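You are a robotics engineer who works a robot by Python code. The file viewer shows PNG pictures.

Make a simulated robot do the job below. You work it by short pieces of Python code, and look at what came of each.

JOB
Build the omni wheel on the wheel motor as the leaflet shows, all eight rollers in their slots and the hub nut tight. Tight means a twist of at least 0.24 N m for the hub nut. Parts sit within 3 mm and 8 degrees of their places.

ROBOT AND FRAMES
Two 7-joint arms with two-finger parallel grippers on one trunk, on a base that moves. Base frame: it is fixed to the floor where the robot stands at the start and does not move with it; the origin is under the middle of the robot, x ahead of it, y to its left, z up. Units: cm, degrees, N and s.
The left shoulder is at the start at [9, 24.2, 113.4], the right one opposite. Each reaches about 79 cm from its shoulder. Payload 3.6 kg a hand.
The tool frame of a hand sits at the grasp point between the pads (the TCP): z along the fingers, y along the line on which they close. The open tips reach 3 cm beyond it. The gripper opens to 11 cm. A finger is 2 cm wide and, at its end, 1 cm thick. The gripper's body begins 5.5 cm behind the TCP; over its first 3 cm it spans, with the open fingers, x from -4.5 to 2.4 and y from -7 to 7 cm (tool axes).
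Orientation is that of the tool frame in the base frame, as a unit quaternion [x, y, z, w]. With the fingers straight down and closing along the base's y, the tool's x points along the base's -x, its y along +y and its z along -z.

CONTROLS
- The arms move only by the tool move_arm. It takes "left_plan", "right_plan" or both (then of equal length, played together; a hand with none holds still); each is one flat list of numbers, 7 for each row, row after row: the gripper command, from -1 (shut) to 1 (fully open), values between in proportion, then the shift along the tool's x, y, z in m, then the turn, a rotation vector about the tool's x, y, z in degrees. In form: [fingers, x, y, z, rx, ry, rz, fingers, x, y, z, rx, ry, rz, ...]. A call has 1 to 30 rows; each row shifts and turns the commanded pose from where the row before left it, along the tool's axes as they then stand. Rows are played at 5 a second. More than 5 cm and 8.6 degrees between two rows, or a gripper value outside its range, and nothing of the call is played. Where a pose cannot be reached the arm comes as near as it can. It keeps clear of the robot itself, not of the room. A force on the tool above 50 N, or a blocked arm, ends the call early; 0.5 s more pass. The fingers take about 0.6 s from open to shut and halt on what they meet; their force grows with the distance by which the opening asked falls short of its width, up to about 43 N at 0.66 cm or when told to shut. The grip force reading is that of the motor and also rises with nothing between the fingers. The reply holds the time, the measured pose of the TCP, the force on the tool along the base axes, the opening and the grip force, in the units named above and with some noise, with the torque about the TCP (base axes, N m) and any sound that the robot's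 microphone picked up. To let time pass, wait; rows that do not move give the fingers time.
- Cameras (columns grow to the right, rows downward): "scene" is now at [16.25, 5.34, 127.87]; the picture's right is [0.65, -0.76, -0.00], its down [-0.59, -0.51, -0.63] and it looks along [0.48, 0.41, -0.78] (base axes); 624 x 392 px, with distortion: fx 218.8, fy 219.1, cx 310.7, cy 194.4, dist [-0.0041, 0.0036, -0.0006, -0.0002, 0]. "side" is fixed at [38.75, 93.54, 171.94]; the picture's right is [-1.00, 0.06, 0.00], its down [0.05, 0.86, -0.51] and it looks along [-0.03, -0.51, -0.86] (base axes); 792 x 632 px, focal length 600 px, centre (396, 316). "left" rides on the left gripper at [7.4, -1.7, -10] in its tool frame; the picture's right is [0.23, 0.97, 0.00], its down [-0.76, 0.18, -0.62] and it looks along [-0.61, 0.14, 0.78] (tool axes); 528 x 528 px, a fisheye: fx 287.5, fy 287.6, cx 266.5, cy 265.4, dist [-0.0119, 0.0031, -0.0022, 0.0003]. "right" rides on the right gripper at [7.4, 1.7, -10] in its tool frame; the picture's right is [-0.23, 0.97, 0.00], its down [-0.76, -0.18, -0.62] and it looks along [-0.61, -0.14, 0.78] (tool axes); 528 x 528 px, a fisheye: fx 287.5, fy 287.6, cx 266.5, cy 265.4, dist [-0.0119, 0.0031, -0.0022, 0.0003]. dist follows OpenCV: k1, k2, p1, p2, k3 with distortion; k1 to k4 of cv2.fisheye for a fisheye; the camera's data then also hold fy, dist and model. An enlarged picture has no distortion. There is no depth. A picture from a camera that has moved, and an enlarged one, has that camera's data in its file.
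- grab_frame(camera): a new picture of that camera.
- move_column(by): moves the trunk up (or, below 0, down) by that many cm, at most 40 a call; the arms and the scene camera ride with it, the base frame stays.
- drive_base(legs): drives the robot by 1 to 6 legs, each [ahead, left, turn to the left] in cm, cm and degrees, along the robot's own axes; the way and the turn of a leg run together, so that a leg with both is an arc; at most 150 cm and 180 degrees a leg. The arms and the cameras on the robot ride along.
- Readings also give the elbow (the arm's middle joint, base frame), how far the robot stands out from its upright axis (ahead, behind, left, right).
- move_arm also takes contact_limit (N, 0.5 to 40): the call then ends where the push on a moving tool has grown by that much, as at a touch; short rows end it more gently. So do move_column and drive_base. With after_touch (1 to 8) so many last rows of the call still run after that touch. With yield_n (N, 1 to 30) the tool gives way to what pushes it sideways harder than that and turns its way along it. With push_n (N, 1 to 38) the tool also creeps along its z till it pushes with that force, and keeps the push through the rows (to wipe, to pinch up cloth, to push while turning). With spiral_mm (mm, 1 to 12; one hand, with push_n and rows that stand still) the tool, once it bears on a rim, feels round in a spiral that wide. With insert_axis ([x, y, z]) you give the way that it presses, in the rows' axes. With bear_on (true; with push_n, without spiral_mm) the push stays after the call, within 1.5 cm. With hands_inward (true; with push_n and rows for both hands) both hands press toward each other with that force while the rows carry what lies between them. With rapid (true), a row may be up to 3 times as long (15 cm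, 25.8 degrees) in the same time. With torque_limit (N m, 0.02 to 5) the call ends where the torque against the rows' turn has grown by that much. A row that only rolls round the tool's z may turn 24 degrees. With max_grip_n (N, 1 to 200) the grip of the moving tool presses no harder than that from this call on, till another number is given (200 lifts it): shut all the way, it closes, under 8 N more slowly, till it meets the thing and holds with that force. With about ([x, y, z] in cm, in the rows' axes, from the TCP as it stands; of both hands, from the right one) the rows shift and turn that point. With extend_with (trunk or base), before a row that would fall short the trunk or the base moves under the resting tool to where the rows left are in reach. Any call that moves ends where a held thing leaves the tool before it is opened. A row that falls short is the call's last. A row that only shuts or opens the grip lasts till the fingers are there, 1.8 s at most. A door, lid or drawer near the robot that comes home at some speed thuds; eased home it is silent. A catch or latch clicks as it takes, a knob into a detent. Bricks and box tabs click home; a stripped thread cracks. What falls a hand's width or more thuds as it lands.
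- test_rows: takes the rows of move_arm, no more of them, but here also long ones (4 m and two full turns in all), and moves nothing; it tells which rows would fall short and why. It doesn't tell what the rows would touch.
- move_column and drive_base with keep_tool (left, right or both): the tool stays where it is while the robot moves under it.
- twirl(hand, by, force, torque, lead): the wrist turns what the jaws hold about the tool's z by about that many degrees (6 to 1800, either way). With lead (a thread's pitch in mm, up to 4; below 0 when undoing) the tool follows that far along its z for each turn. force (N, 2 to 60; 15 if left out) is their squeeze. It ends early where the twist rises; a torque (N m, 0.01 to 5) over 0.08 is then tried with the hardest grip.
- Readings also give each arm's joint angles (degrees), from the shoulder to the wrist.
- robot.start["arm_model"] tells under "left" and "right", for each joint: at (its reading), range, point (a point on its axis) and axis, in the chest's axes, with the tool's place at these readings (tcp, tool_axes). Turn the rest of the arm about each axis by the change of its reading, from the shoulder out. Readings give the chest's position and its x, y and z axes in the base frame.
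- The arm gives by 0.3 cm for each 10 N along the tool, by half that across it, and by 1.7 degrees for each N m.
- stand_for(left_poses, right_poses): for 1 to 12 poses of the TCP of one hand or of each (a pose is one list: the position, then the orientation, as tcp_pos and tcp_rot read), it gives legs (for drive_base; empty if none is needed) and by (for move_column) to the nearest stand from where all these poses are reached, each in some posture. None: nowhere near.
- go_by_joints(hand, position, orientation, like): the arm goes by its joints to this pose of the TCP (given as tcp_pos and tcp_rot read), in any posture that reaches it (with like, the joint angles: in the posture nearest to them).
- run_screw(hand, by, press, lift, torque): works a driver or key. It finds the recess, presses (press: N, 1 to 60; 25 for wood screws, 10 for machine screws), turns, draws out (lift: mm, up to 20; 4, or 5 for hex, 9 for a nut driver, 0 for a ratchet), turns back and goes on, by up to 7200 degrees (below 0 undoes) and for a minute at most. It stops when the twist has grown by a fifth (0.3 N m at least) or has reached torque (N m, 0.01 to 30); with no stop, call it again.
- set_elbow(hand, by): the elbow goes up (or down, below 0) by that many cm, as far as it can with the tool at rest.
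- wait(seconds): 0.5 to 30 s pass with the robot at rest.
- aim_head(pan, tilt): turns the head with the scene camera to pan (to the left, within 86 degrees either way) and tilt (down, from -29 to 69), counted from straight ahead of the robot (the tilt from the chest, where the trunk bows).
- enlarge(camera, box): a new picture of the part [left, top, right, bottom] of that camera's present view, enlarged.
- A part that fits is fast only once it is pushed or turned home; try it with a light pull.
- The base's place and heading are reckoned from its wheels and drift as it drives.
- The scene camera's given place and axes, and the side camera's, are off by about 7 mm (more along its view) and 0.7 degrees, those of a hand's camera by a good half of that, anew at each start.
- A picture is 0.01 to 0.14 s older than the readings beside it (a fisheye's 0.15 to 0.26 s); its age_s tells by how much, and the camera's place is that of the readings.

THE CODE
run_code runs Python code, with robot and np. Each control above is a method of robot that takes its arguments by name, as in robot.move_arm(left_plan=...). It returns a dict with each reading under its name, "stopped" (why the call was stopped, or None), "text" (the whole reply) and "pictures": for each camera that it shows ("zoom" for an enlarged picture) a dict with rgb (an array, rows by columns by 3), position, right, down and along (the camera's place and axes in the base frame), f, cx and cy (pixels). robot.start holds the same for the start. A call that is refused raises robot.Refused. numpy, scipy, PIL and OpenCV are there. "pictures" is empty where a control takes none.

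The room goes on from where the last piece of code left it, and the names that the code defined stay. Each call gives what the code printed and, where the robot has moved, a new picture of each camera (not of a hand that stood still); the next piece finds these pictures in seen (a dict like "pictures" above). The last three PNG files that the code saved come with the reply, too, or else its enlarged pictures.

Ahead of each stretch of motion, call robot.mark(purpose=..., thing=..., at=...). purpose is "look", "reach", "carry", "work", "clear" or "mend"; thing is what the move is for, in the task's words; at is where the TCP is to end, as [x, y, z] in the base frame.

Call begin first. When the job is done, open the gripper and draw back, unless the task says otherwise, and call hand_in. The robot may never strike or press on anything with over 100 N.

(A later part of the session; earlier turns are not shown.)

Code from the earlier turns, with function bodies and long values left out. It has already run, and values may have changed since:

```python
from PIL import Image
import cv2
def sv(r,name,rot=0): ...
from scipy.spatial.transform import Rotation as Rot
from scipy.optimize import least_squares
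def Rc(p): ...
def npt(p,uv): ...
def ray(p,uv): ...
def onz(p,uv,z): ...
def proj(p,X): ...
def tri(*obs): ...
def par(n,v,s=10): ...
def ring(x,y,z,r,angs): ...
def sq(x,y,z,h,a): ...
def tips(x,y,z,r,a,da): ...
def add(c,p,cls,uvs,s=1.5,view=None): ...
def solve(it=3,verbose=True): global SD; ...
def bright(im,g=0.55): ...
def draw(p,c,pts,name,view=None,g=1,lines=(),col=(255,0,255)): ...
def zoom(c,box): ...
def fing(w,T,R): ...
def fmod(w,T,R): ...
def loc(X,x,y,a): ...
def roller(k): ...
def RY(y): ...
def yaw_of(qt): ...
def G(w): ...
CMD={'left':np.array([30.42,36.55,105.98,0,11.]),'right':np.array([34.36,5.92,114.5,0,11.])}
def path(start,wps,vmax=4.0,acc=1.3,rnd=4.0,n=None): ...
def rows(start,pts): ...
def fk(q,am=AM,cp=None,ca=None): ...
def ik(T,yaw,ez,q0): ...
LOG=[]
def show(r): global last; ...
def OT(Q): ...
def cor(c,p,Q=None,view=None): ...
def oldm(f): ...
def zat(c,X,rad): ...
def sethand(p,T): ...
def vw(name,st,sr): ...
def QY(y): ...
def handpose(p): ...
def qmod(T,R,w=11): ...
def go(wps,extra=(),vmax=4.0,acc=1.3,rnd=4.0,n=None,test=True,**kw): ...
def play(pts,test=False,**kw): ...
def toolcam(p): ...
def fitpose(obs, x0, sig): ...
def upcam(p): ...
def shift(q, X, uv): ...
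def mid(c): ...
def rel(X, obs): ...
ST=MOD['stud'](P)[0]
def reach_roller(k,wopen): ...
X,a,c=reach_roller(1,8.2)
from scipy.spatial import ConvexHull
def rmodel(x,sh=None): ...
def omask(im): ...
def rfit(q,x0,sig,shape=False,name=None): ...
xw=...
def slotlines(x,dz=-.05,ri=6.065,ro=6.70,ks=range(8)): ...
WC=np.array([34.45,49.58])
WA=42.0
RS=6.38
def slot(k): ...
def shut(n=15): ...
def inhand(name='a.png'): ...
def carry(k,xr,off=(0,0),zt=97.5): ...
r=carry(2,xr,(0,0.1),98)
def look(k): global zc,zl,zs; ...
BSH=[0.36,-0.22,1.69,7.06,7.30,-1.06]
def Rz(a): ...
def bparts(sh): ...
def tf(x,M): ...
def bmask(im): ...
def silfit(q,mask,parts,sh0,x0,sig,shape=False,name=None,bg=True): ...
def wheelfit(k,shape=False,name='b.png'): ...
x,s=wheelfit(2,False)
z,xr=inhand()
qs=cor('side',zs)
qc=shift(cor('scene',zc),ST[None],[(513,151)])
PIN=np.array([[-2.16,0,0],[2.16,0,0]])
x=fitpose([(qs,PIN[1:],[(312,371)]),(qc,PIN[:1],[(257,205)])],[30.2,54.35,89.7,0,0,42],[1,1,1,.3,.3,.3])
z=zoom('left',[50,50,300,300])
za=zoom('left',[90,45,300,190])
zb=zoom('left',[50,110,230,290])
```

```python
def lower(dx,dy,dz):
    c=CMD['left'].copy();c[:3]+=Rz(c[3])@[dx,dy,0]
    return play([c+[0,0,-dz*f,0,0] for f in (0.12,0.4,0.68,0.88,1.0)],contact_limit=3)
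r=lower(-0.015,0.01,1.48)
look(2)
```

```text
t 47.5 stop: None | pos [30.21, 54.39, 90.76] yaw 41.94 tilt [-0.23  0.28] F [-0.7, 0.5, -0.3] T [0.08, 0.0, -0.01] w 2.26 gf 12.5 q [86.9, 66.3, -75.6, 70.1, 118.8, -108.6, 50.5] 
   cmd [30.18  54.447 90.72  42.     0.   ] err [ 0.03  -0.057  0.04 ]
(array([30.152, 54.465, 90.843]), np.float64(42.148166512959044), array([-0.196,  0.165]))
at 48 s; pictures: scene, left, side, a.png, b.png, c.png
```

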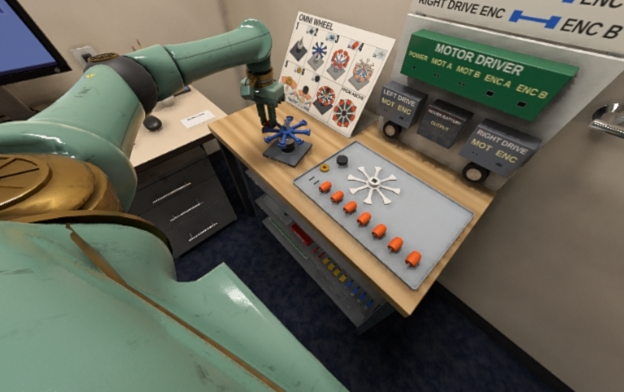

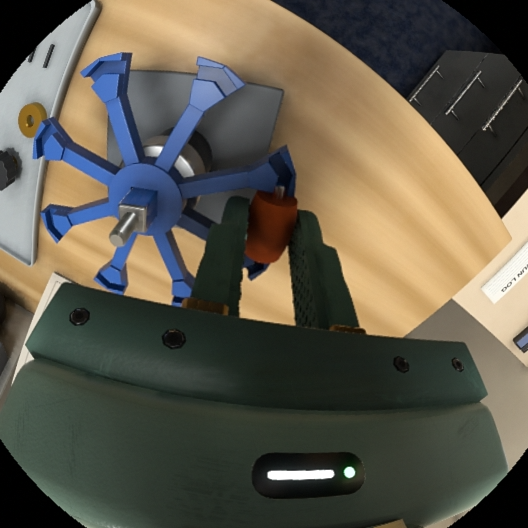

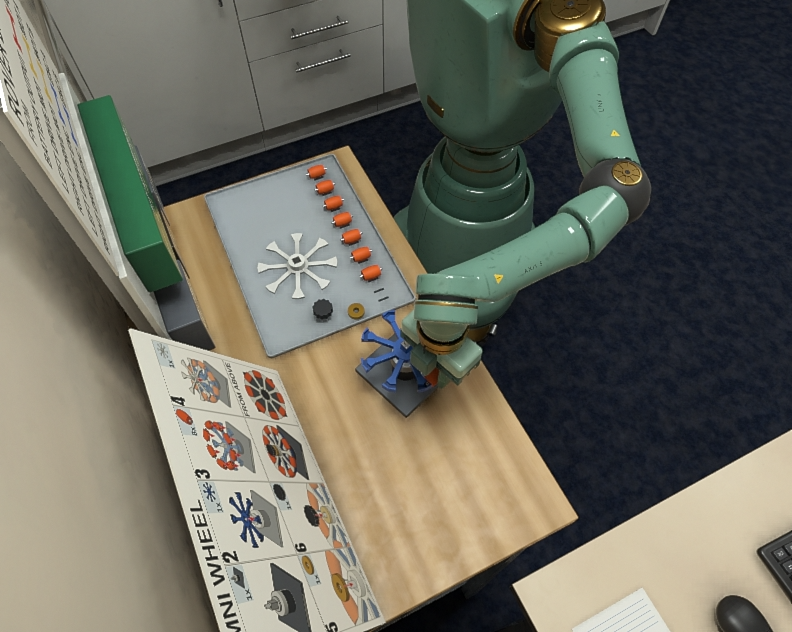

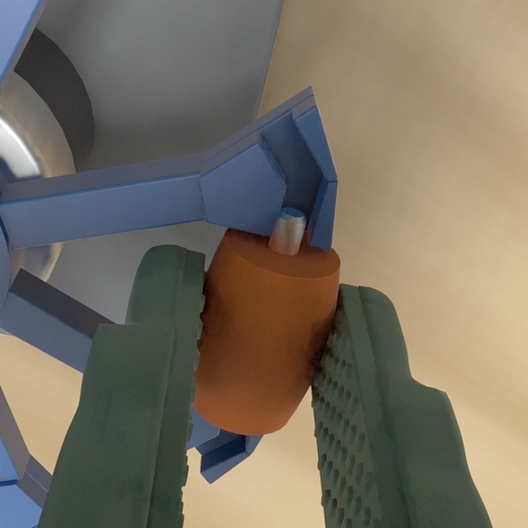

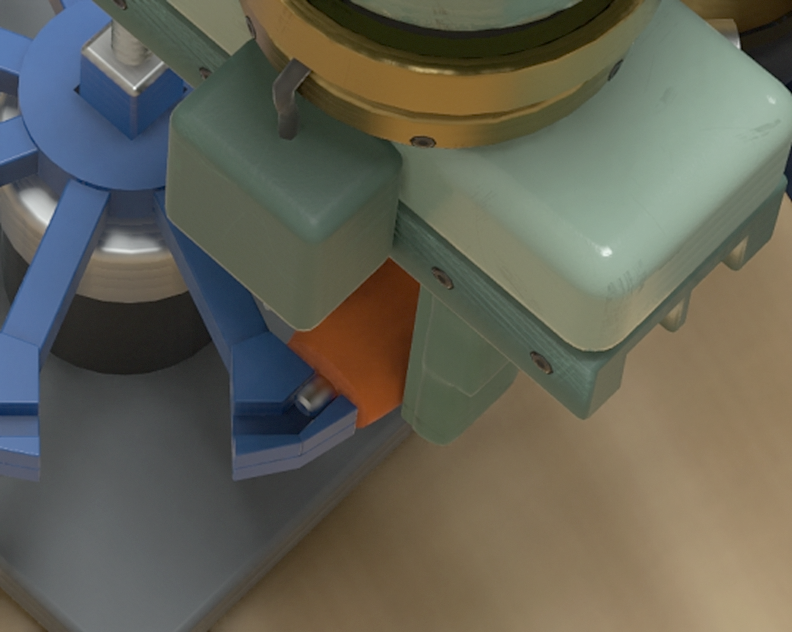

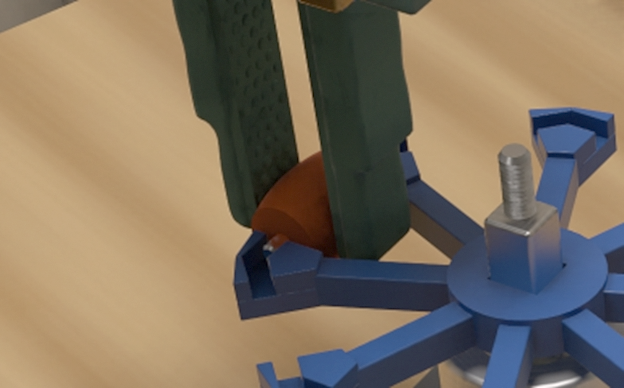

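```python
def fetch(k,zt=97.5):
    X,a,c=reach_roller(k,3.05)
    r=go([[c[0],c[1],zt,c[3],3.05],[X[0]+.01,X[1]+.05,min(zt,96.5),21.4,3.6],[X[0]+.01,X[1]+.05,84.0,21.4,3.6]],vmax=3.5,acc=1.0,rnd=[(3.5,5),(5,7)])
    assert not r['stopped']
    r=shut();z,xr=inhand('a.png');assert 2.0<r['left_gripper_width']<2.5
    zs=zoom('side',[340,298,472,404]);draw(zs,'side',[],'b.png',g=.7,lines=slotlines(xw))
    return xr
xr=fetch(2,98)
```

```text
t 48.2 stop: None | pos [30.18, 54.38, 90.73] yaw 41.94 tilt [-0.23  0.28] F [0.6, 0.0, -0.5] T [0.03, 0.01, 0.0] w 3.07 gf 0.0 q [86.8, 66.4, -75.5, 70.2, 118.8, -108.5, 50.5] 
   cmd [30.18  54.447 90.72  42.     3.05 ] err [ 0.    -0.067  0.01 ]
t 51.9 stop: None | pos [39.48, 30.09, 84.13] yaw 21.43 tilt [-0.13  0.09] F [0.5, -0.3, 0.5] T [0.01, -0.02, -0.02] w 3.65 gf 0.1 q [81.5, 54.0, -83.1, 105.0, 107.9, -101.6, 74.5] 
   cmd [39.376 30.159 84.    21.4    3.6  ] err [ 0.104 -0.069  0.13 ]
t 54.3 stop: None | pos [39.49, 30.07, 84.16] yaw 21.43 tilt [ 0.13 -0.09] F [-1.0, 0.7, 0.4] T [-0.02, 0.01, -0.01] w 0.01 gf 32.8 q [81.4, 54.2, -83.0, 105.0, 107.9, -101.3, 74.4] 
   cmd [39.376 30.159 84.    21.4    0.   ] err [ 0.114 -0.089  0.16 ]
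  roller [ 1.981 -0.878 -2.355  0.669 -1.339  1.58   1.185  0.96 ] inliers 0.02
Traceback (most recent call last):
  File "code38", line 9, in <module>
    xr=fetch(2,98)
  File "code38", line 6, in fetch
    r=shut();z,xr=inhand('a.png');assert 2.0<r['left_gripper_width']<2.5
                                         ^^^^^^^^^^^^^^^^^^^^^^^^^^^^^^^
AssertionError
at 54 s; pictures: scene, left, side, a.png
```

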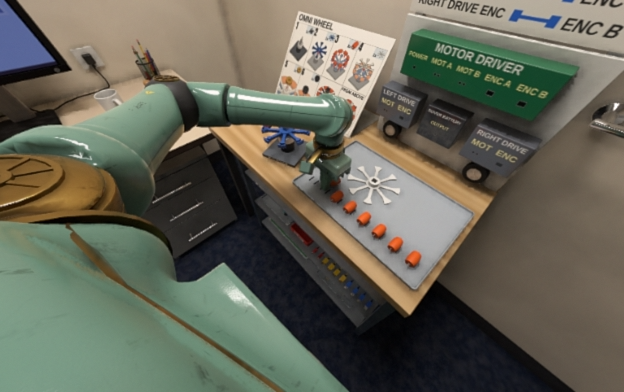

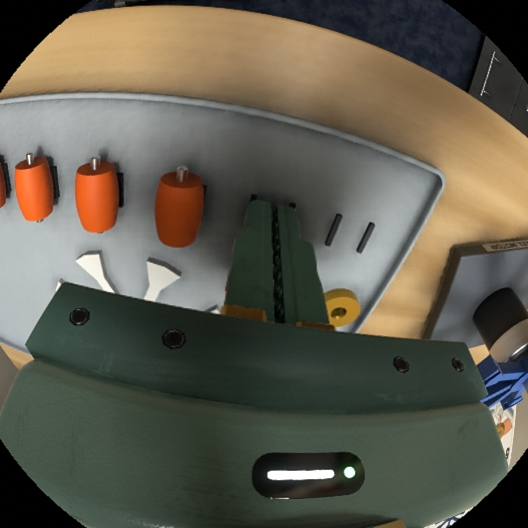

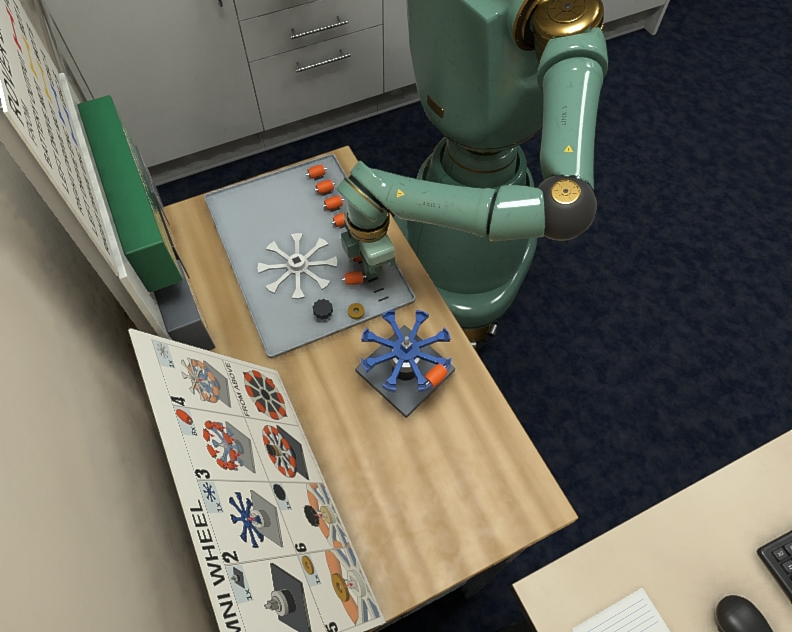

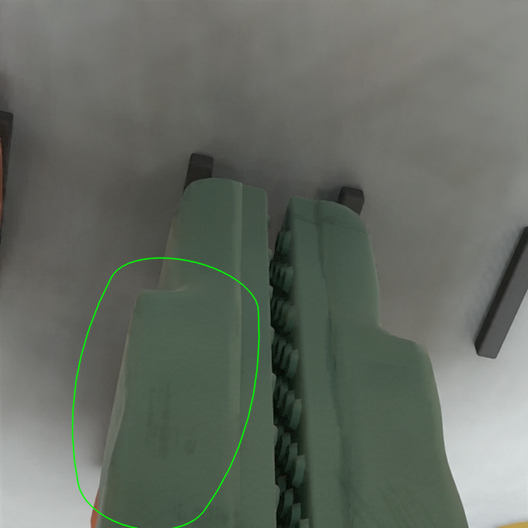

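```python
print(last['text'],last['pictures'].keys());print(LOG[-2]['text'][:330])
z1=zoom('side',[315,240,415,320]);draw(z1,'side',[],'a.png',g=.8)
z2=zoom('side',[340,298,472,404]);draw(z2,'side',[],'b.png',g=.7,lines=slotlines(xw))
z3=zat('scene',[41,31,82],9);draw(z3,'scene',[],'c.png',g=.7)
```

```text
t: 54.3
left_tcp_pos: [39.49, 30.07, 84.16]
left_tcp_rot: [-0.186, 0.983, -0.001, 0.001]
left_contact_force: [-1.0, 0.7, 0.4]
left_mean force: [-0.09, 0.02, -0.03]
left_torque: [-0.02, 0.01, -0.01]
left_gripper_width: 0.01
left_finger_force: 32.8
left_joint angles: [81.4, 54.2, -83.0, 105.0, 107.9, -101.3, 74.4]
left_elbow: [11.83, 37.68, 106.95]
right_tcp_pos: [54.21, -20.46, 110.06]
right_tcp_rot: [-0.254, 0.967, 0.0, -0.001]
right_contact_force: [0.0, -0.3, 0.5]
right_mean force: [0.05, -0.09, -0.03]
right_torque: [0.03, 0.0, -0.01]
right_gripper_width: 11.01
right_finger_force: 0.0
right_joint angles: [136.3, 59.1, -96.9, 127.1, -102.9, 120.9, -152.5]
right_elbow: [55.99, -48.83, 123.55]
left joints allow a turn about the tool's z of: [250.0, -100.0]
trunk travel left (down, up): [-25.1, 51.2]
robot x, y, heading: [10.25, -17.69, 29.4]
stands out: [54.2, 30.9, 54.6, 55.9]
chest position: [16.46, -14.22, 113.81]
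chest axes: [[0.8547, 0.4809, -0.1953], [-0.4904, 0.8715, 0.0], [0.1702, 0.0958, 0.9807]]
head pan, tilt: [40.8, 50.8] dict_keys([])
t: 51.9
left_tcp_pos: [39.48, 30.09, 84.13]
left_tcp_rot: [-0.186, 0.983, 0.001, -0.001]
left_contact_force: [0.5, -0.3, 0.5]
left_torque: [0.01, -0.02, -0.02]
left_gripper_width: 3.65
left_finger_force: 0.1
left_joint angles: [81.5, 54.0, -83.1, 105.0, 107.9, -101.6, 74.5]
left_elbow: [11.83, 37.68, 106.95]
right_tcp_pos: [54.2
at 54 s; pictures: a.png, b.png, c.png
```

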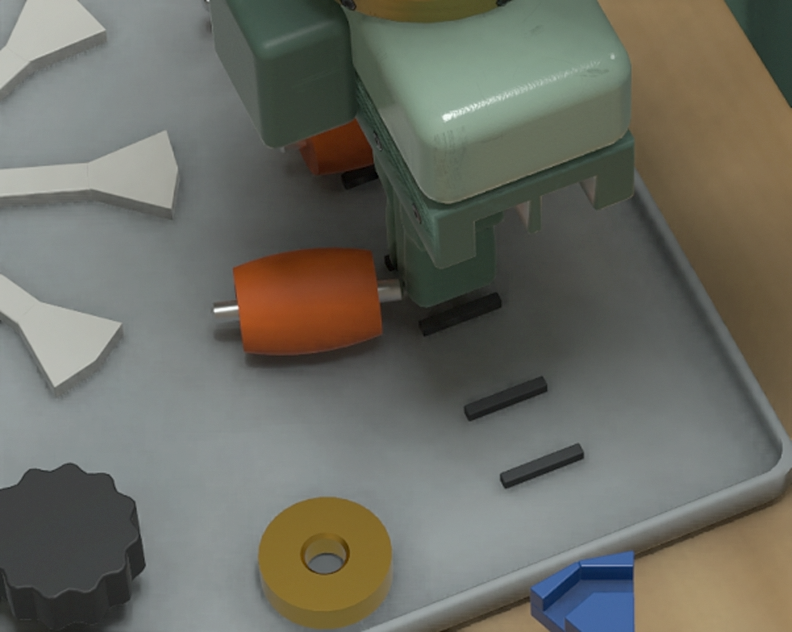

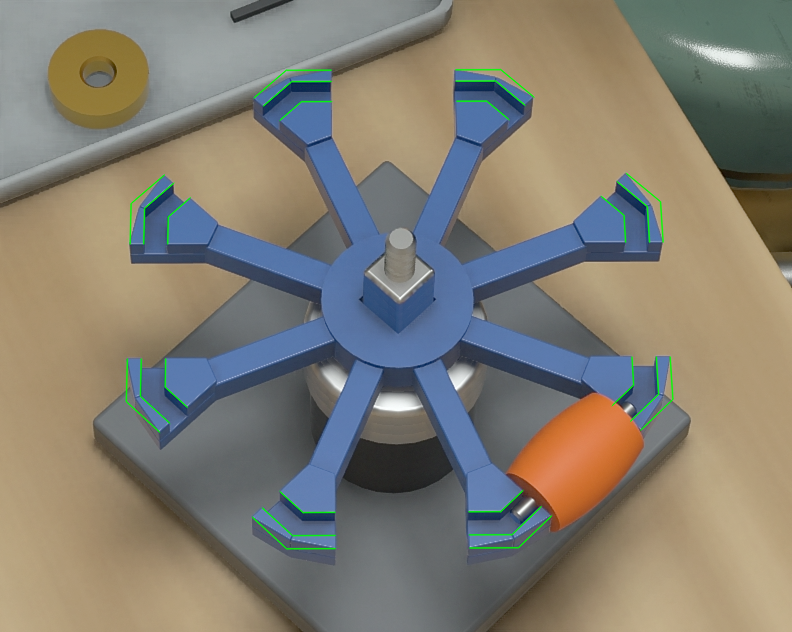

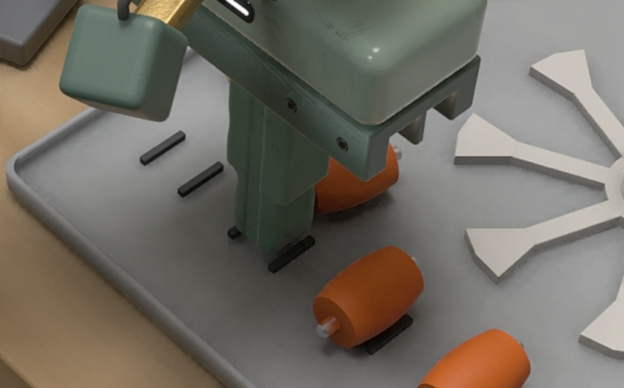

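```python
q=cor('side',z1);X0=onz(q,(308,301),81.66);x2=rfit(q,[*X0,3,0],[1,1,.01,10,5])
c=CMD['left'].copy()
robot.mark(purpose='mend',thing='roller that slid off its rest',at=[round(x2[0],1),round(x2[1],1),83.8])
e=[x2[0]-.05,x2[1]+.05,86.8,x2[3],4.0]
r=go([[c[0],c[1],86.2,c[3],0],[c[0],c[1],88.5,c[3],1.5],[e[0],e[1],88.5,e[3],4.0],e],extra=[e],vmax=2,acc=.8,rnd=[.1,1.5,1.5])
z=zoom('left',[205,130,335,260]);xr=rfit(upcam(z),[0,0,-5.2,0,0],[1,1,.1,10,3],False,'a.png')
z1=zoom('side',[315,240,415,320]);draw(z1,'side',[],'b.png',g=.8)
```

```text
roller [42.545 31.161 81.66   6.058 -0.666  1.58   1.185  0.96 ] inliers 1.0
t 56.2 stop: None | pos [42.53, 31.14, 86.85] yaw 6.07 tilt [-0.12  0.11] F [-0.4, -0.2, -0.2] T [-0.02, 0.02, 0.0] w 3.95 gf 0.1 q [84.3, 49.8, -80.5, 98.3, 112.7, -106.9, 58.4] 
   cmd [42.495 31.211 86.8    6.058  4.   ] err [ 0.035 -0.071  0.05 ]
  roller [-0.034 -0.019 -5.25  -0.311 -0.042  1.58   1.185  0.96 ] inliers 0.93
at 56 s; pictures: scene, left, side, a.png, b.png
```

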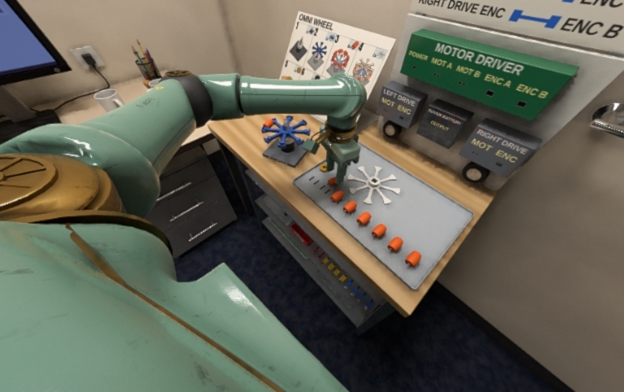

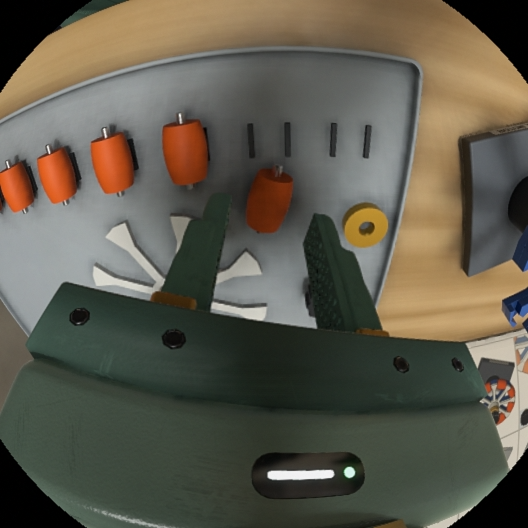

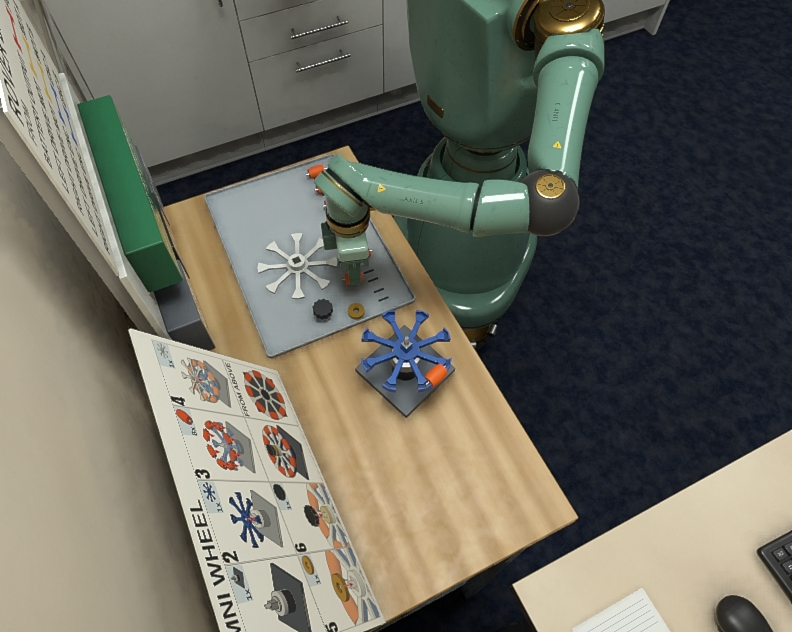

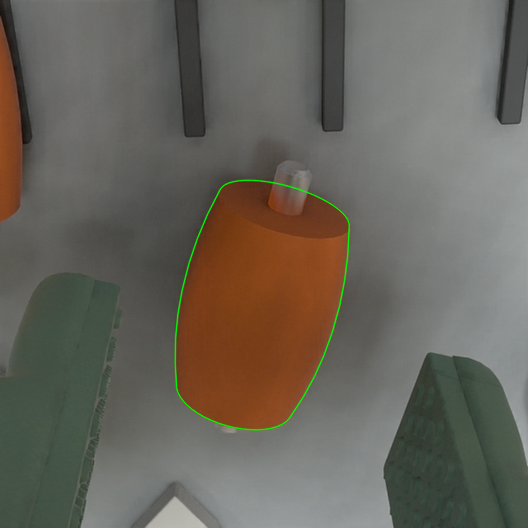

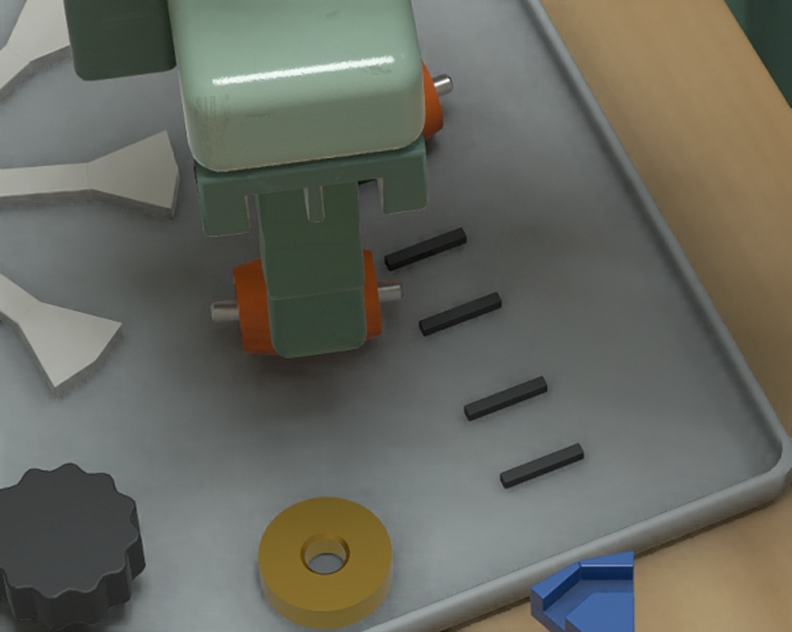

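```python
c=CMD['left'].copy();c[:3]+=Rz(c[3])@[xr[0],xr[1],0];c[2]=83.78;c[4]=3.3
r=go([c],vmax=1.5,acc=.7,test=False)
r=shut(7);z,xr=inhand()
```

```text
t 57.4 stop: None | pos [42.47, 31.1, 83.81] yaw 6.07 tilt [-0.23  0.1 ] F [-1.1, 0.6, 0.0] T [-0.02, 0.03, 0.0] w 3.4 gf 0.0 q [80.6, 48.9, -80.6, 96.5, 108.1, -103.2, 56.1] 
   cmd [42.463 31.188 83.78   6.058  3.3  ] err [ 0.007 -0.088  0.03 ]
t 58.6 stop: None | pos [42.44, 31.19, 83.84] yaw 6.19 tilt [-0.34 -0.02] F [0.8, -1.5, 0.2] T [-0.01, 0.03, 0.01] w 2.27 gf 6.5 q [80.7, 48.8, -80.6, 96.3, 108.3, -103.3, 56.0] 
   cmd [42.463 31.188 83.78   6.058  0.   ] err [-0.023  0.002  0.06 ]
  roller [ 0.003 -0.014 -2.287 -0.521 -0.939  1.58   1.185  0.96 ] inliers 0.61
at 59 s; pictures: scene, left, side, a.png
```

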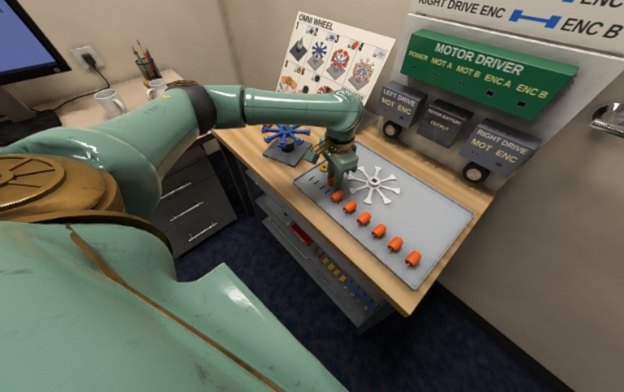

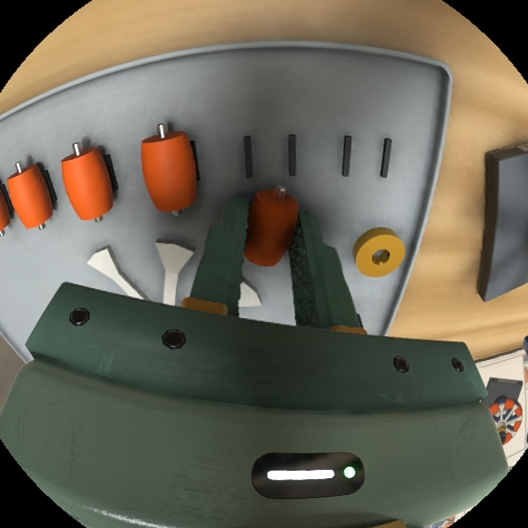

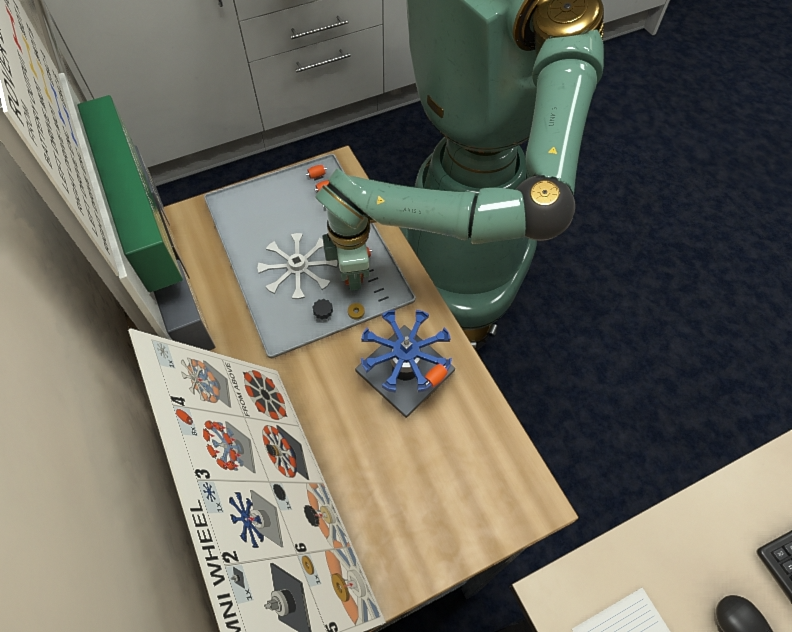

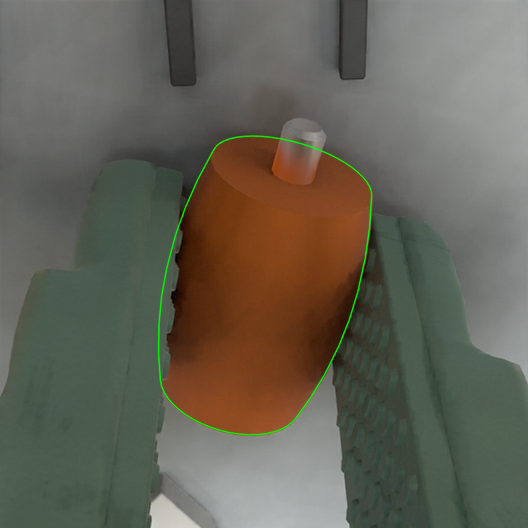

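```python
BSH[:]=[0.38,-0.235,1.69,7.02,7.29,-1.05]
def carry(k,xr,off=(0,0.1),zt=97.5):
    c=CMD['left'].copy();s,ps=slot(k);s=s-(Rz(ps)@[xr[0],xr[1],0])[:2]+off
    robot.mark(purpose='carry',thing='roller',at=[round(s[0],1),round(s[1],1),round(88.22-xr[2],1)])
    e=[s[0],s[1],89.7-xr[2],ps,0]
    return go([[c[0],c[1],zt,c[3],0],[s[0],s[1],zt,ps,0],e],extra=[e],vmax=3.5,acc=1.0,rnd=[(6,4),(4,min(3.5,zt-e[2]-1))])
def wheelfit(k,shape=False,name='b.png'):
    c=CMD['left'];x0=np.r_[Rz(-c[3])@(np.r_[WC,88.55]-c[:3]),0,0,0]
    z=zoom('left',[70,60,300,295] if x0[1]<0 else [240,85,470,320]);x=silfit(upcam(z),bmask(z['rgb']),bparts,BSH,x0,[1,1,.2,.5,.5,2],shape,name)
    S_=tf(x,ring(0,0,-.35,RS,45*np.arange(8)));s=S_[np.argmin(np.hypot(S_[:,0],S_[:,1]))];print('  slot in hand',s,'expected z',x0[2]-.35);return x,s
def measure(k):
    global zs,zc
    x,s=wheelfit(k,False,'t1.png');z,xr=inhand('t2.png');d=s-xr[:3];print('  offset',d,'yaw',x[5]-xr[3])
    Image.fromarray(np.hstack([np.array(Image.open(f)) for f in('t1.png','t2.png')])).save('a.png');import os;os.remove('t1.png');os.remove('t2.png')
    sl,ps=slot(k);X=np.r_[sl,88.2]-Rz(ps)@d;pins=X+PIN@Rz(ps).T
    zs=zat('side',[*sl,89],6);draw(zs,'side',np.r_[pins,ST[None]],'b.png',g=.7)
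    zc=zat('scene',[*sl,89],8);draw(zc,'scene',np.r_[pins,ST[None]],'c.png',g=.7);return d
r=carry(6,xr,zt=95.5);d=measure(6)
```

```text
t 61.4 stop: None | pos [38.7, 45.03, 92.1] yaw 41.94 tilt [-0.23  0.28] F [0.6, -0.5, -0.7] T [-0.04, 0.01, -0.02] w 2.27 gf 5.9 q [92.8, 58.2, -81.7, 81.6, 120.8, -110.2, 71.3] 
   cmd [38.707 44.947 91.987 42.     0.   ] err [-0.007  0.083  0.113]
  plate [-0.028  6.36  -3.869 -0.035 -0.077  0.075] inliers 0.61
  slot in hand [-0.019 -0.02  -4.215] expected z -3.786704541579445
  roller [ 0.005 -0.007 -2.288 -0.614 -0.842  1.58   1.185  0.96 ] inliers 0.56
  offset [-0.024 -0.013 -1.927] yaw 0.6883507769721938
at 61 s; pictures: scene, left, side, a.png, b.png, c.png
```

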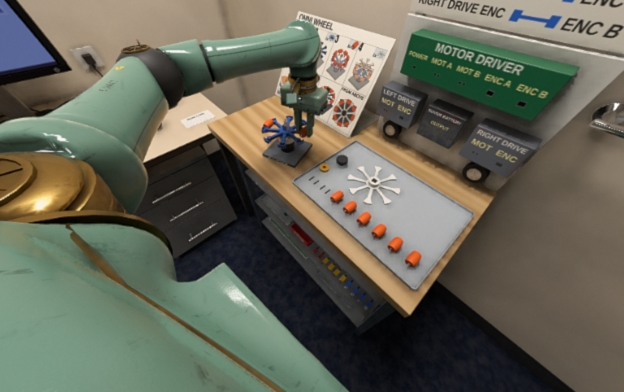

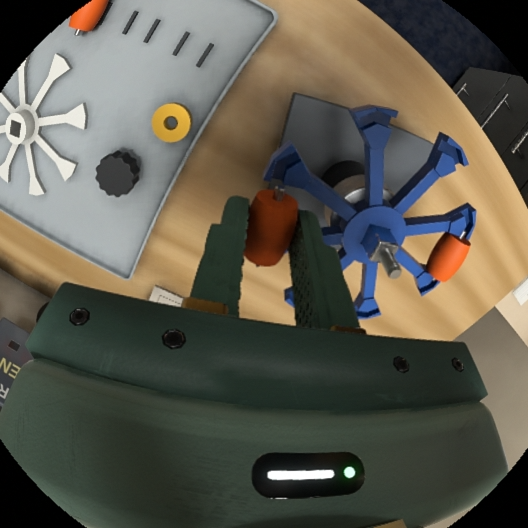

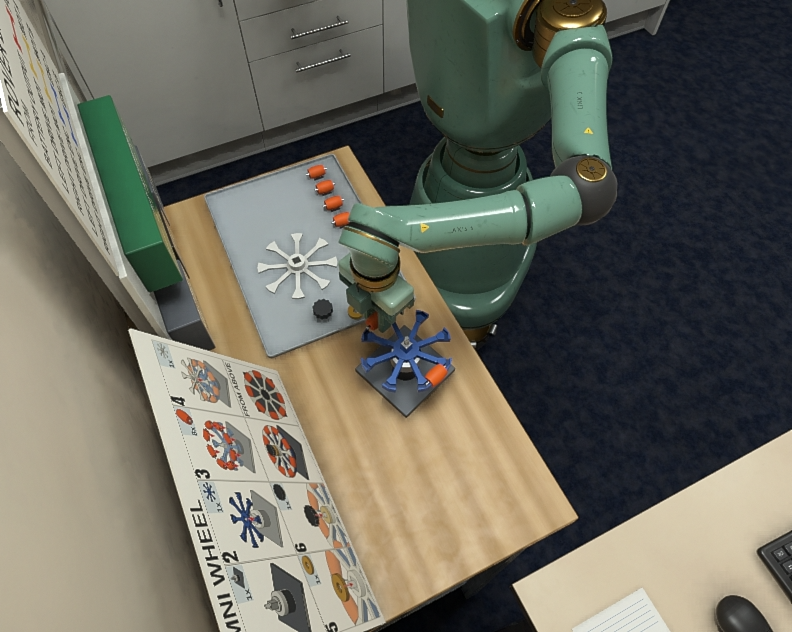

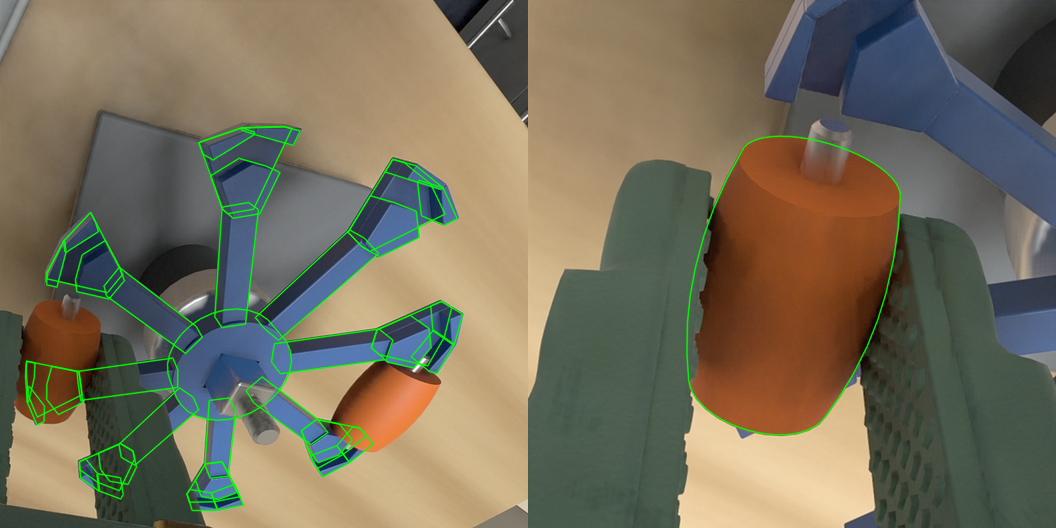

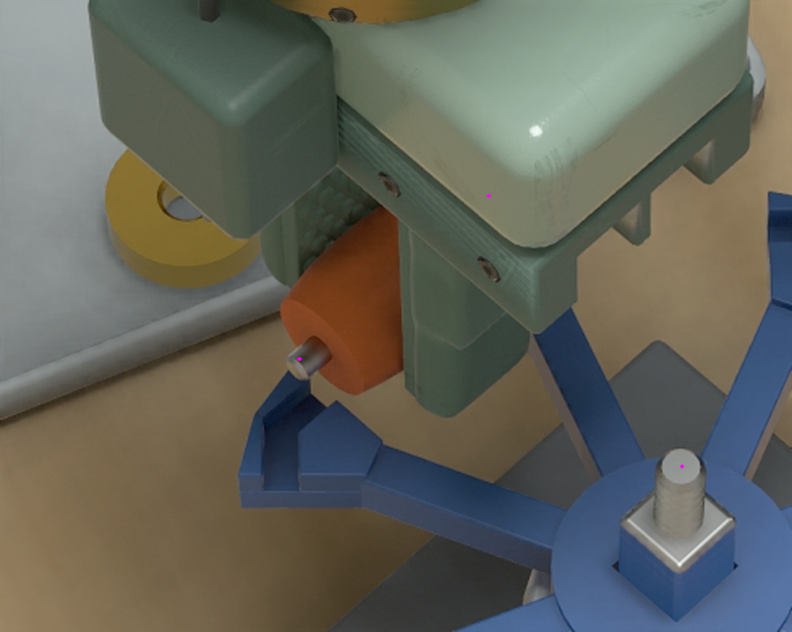

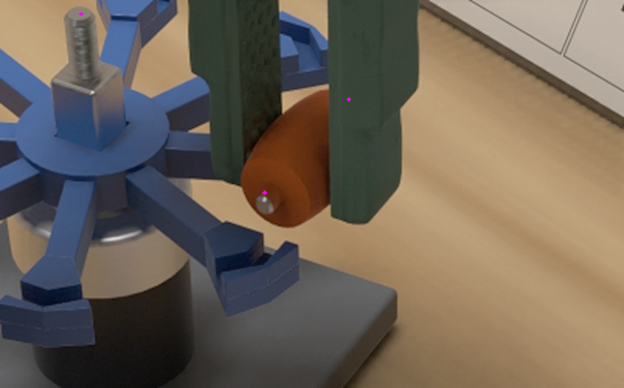

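```python
qs=cor('side',zs);qc=shift(cor('scene',zc),ST[None],[(79,14)])
x=fitpose([(qs,PIN[1:],[(296,369)]),(qc,PIN[:1],[(264,207)])],[*slot(6)[0],89.7,0,0,42],[1,1,1,.3,.3,.3]);print(Rz(-42)@(np.r_[slot(6)[0],88.2]-x[:3]))
print('roller 1 at rest');rfit(cor('side',z2),[*slot(2)[0],88.2,42,0],[1,1,.01,10,5])
r=show(robot.wait(seconds=0.5));d=measure(6)
```

```text
shift [-1.816  0.524]
  fit [38.775 44.834 89.721  0.016 -0.018 41.837] sd [0.018 0.023 0.029 0.3   0.3   0.285] rms 0.66
[-0.038  0.041 -1.521]
roller 1 at rest
  roller [30.224 54.339 88.2   41.988  1.869  1.58   1.185  0.96 ] inliers 0.8
t 61.9 stop: None | pos [38.7, 45.01, 92.11] yaw 41.94 tilt [-0.19  0.17] F [0.0, 0.2, 0.6] T [0.01, -0.01, 0.0] w 2.27 gf 7.2 q [92.8, 58.2, -81.7, 81.7, 120.8, -110.2, 71.3] 
  plate [ 0.006  6.402 -3.591 -0.069  0.029  0.183] inliers 0.6
  slot in hand [ 0.026  0.022 -3.934] expected z -3.786704541579445
  roller [ 0.003 -0.008 -2.284 -0.583 -0.783  1.58   1.185  0.96 ] inliers 0.56
  offset [ 0.023  0.03  -1.649] yaw 0.7652737132098344
at 62 s; pictures: scene, side, a.png, b.png, c.png
```

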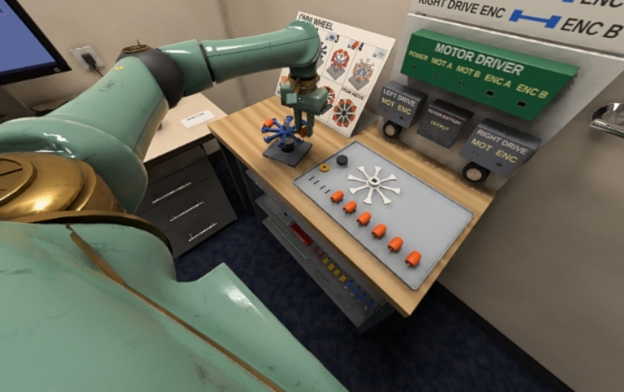

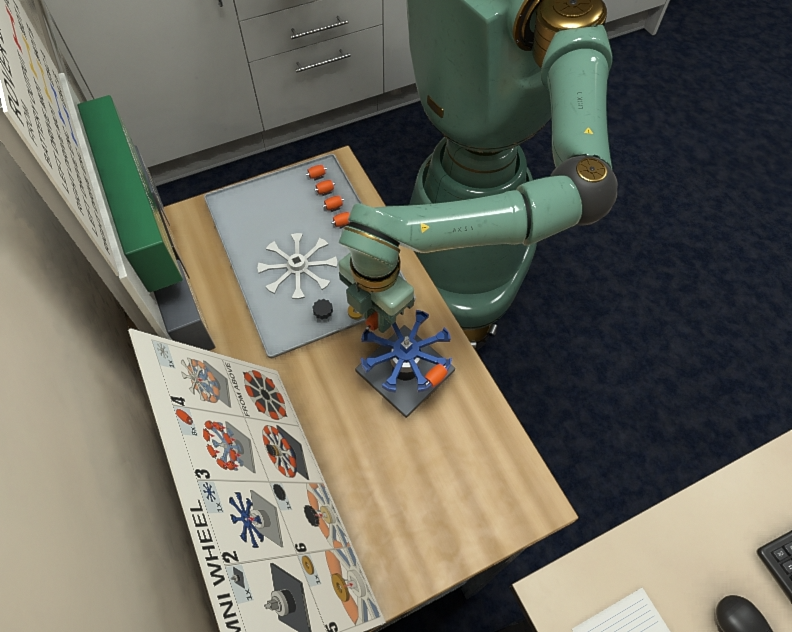

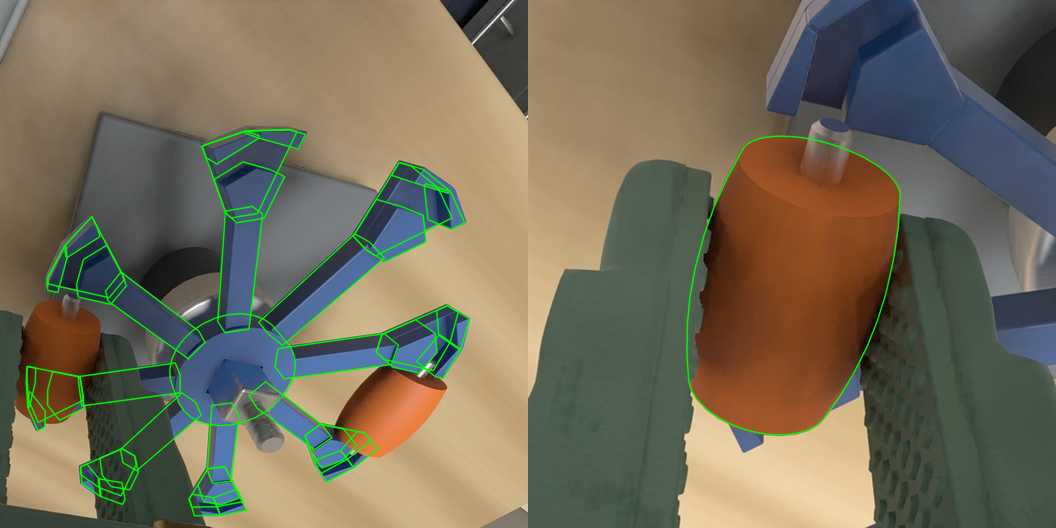

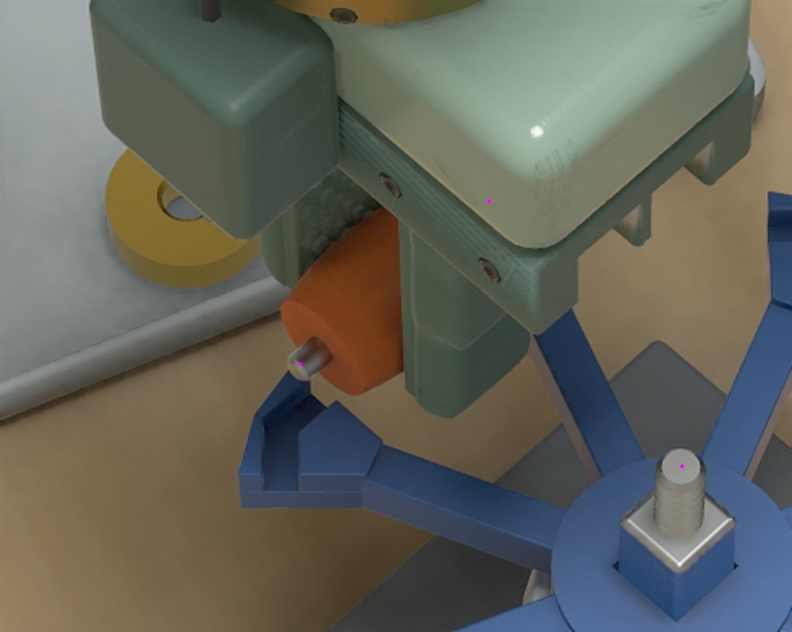

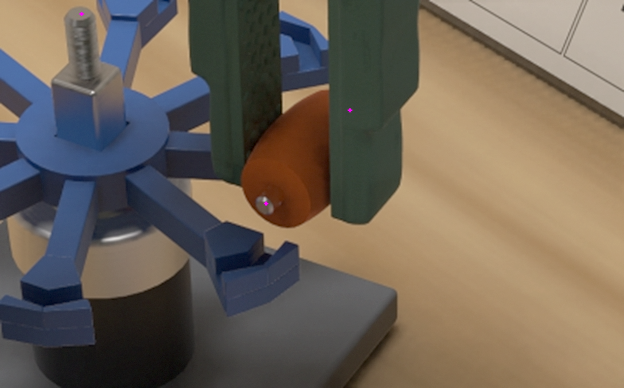

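```python
def look(k):
    global zl,zs,zc
    s,ps=slot(k)
    zl=zoom('left',[185,125,355,295]);zs=zat('side',[*s,89],6);zc=zat('scene',[*s,89],8)
    ims=[bright(zl['rgb'],.6)]+[cv2.resize(bright(z['rgb'],.7),(int(z['rgb'].shape[1]*528/z['rgb'].shape[0]),528),interpolation=cv2.INTER_AREA) for z in(zs,zc)]
    ims=[ims[0]]+[i[:,i.shape[1]//2-264:i.shape[1]//2+264] for i in ims[1:]]
    Image.fromarray(np.hstack(ims)).save('a.png')
r=lower(-0.01,0.035,1.53);look(6)
```

```text
t 63.2 stop: None | pos [38.6, 44.83, 90.41] yaw 41.94 tilt [-0.19  0.17] F [0.0, 0.6, 1.7] T [0.02, 0.01, -0.03] w 2.27 gf 6.5 q [90.8, 58.0, -81.5, 81.3, 118.8, -107.8, 69.9] 
   cmd [38.677 44.966 90.457 42.     0.   ] err [-0.077 -0.136 -0.047]
at 63 s; pictures: scene, left, side, a.png
```

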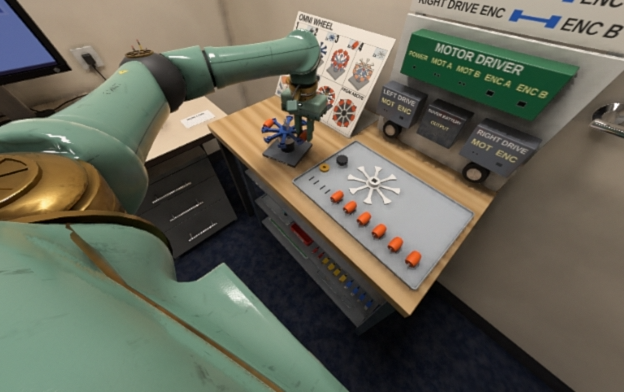

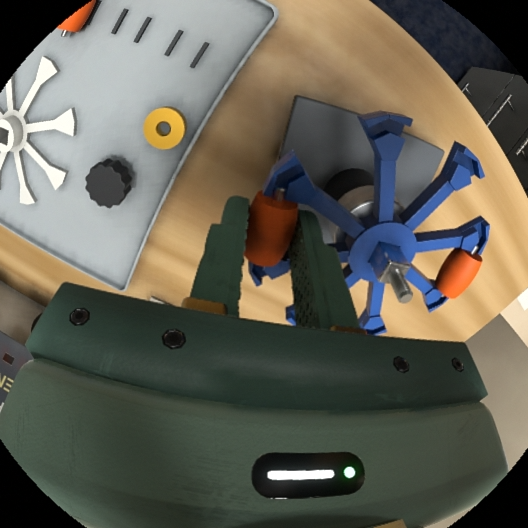

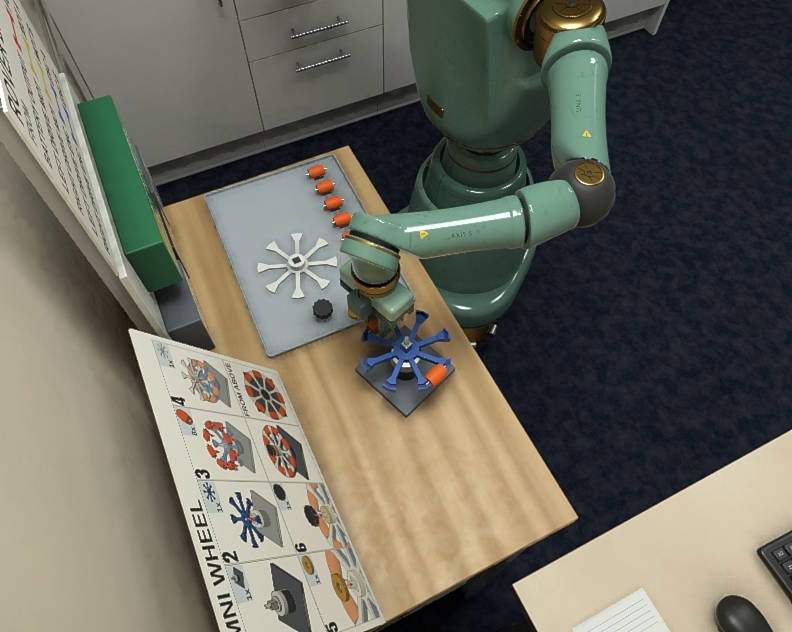

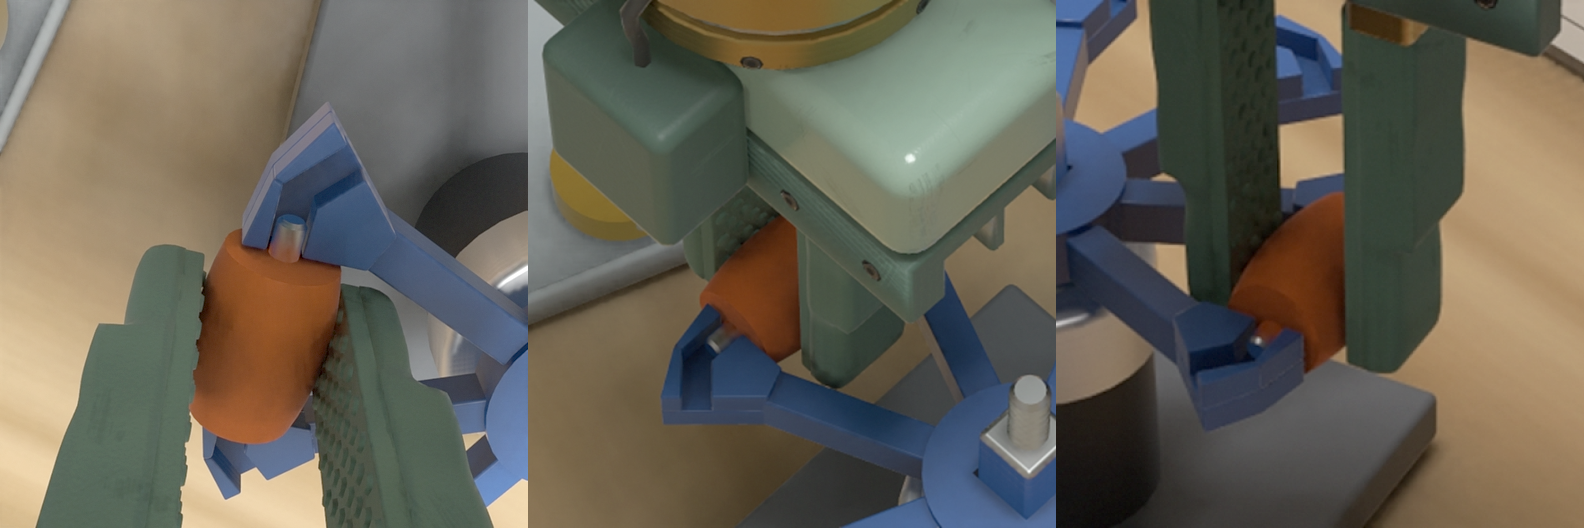

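```python
def fetch(k,zt=97.5):
    X,a,c=reach_roller(k,3.05);x,y=X[0]-.02,X[1]+.06
    r=go([[c[0],c[1],zt,c[3],3.05],[x,y,min(zt,96.5),21.4,3.6],[x,y,84.0,21.4,3.6]],extra=[[x,y,83.8,21.4,3.6]],vmax=3.5,acc=.9,rnd=[(min(3.5,zt-93.3),5),(5,6.5)])
    assert not r['stopped']
    z,xr=inhand('c.png');assert abs(xr[0])<.4 and abs(xr[1])<.3
    r=shut(7);z,xr=inhand('a.png')
    zs=zoom('side',[340,298,472,404]);draw(zs,'side',[],'b.png',g=.7,lines=slotlines(xw));assert 2.0<r['left_gripper_width']<2.5
    return xr
xr=fetch(3,95.5)
```

```text
t 63.9 stop: None | pos [38.56, 44.82, 90.39] yaw 41.94 tilt [-0.19  0.17] F [0.1, 0.1, 0.1] T [0.0, 0.0, 0.0] w 3.09 gf 0.1 q [90.8, 58.0, -81.5, 81.3, 118.8, -107.8, 69.9] 
   cmd [38.677 44.966 90.457 42.     3.05 ] err [-0.117 -0.146 -0.067]
t 67.1 stop: None | pos [40.93, 25.7, 83.77] yaw 21.32 tilt [-0.11 -0.02] F [-0.3, 0.2, 0.7] T [0.04, 0.0, 0.01] w 3.69 gf 0.0 q [82.7, 48.7, -85.8, 106.8, 106.9, -101.4, 81.9] 
   cmd [41.023 25.906 83.8   21.4    3.6  ] err [-0.093 -0.206 -0.03 ]
  roller [ 0.03   0.012 -2.308 -0.255 -1.404  1.58   1.185  0.96 ] inliers 0.87
t 68.5 stop: None | pos [40.95, 25.75, 83.81] yaw 21.32 tilt [-0.2  -0.15] F [0.3, -0.1, 0.9] T [-0.02, -0.01, 0.05] w 2.26 gf 8.1 q [82.8, 48.6, -85.8, 106.6, 107.2, -101.5, 81.7] 
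   cmd [41.023 25.906 83.8   21.4    0.   ] err [-0.073 -0.156  0.01 ]
  roller [ 0.014 -0.006 -2.23  -0.365 -0.476  1.58   1.185  0.96 ] inliers 0.63
at 69 s; pictures: scene, left, side, c.png, a.png, b.png
```

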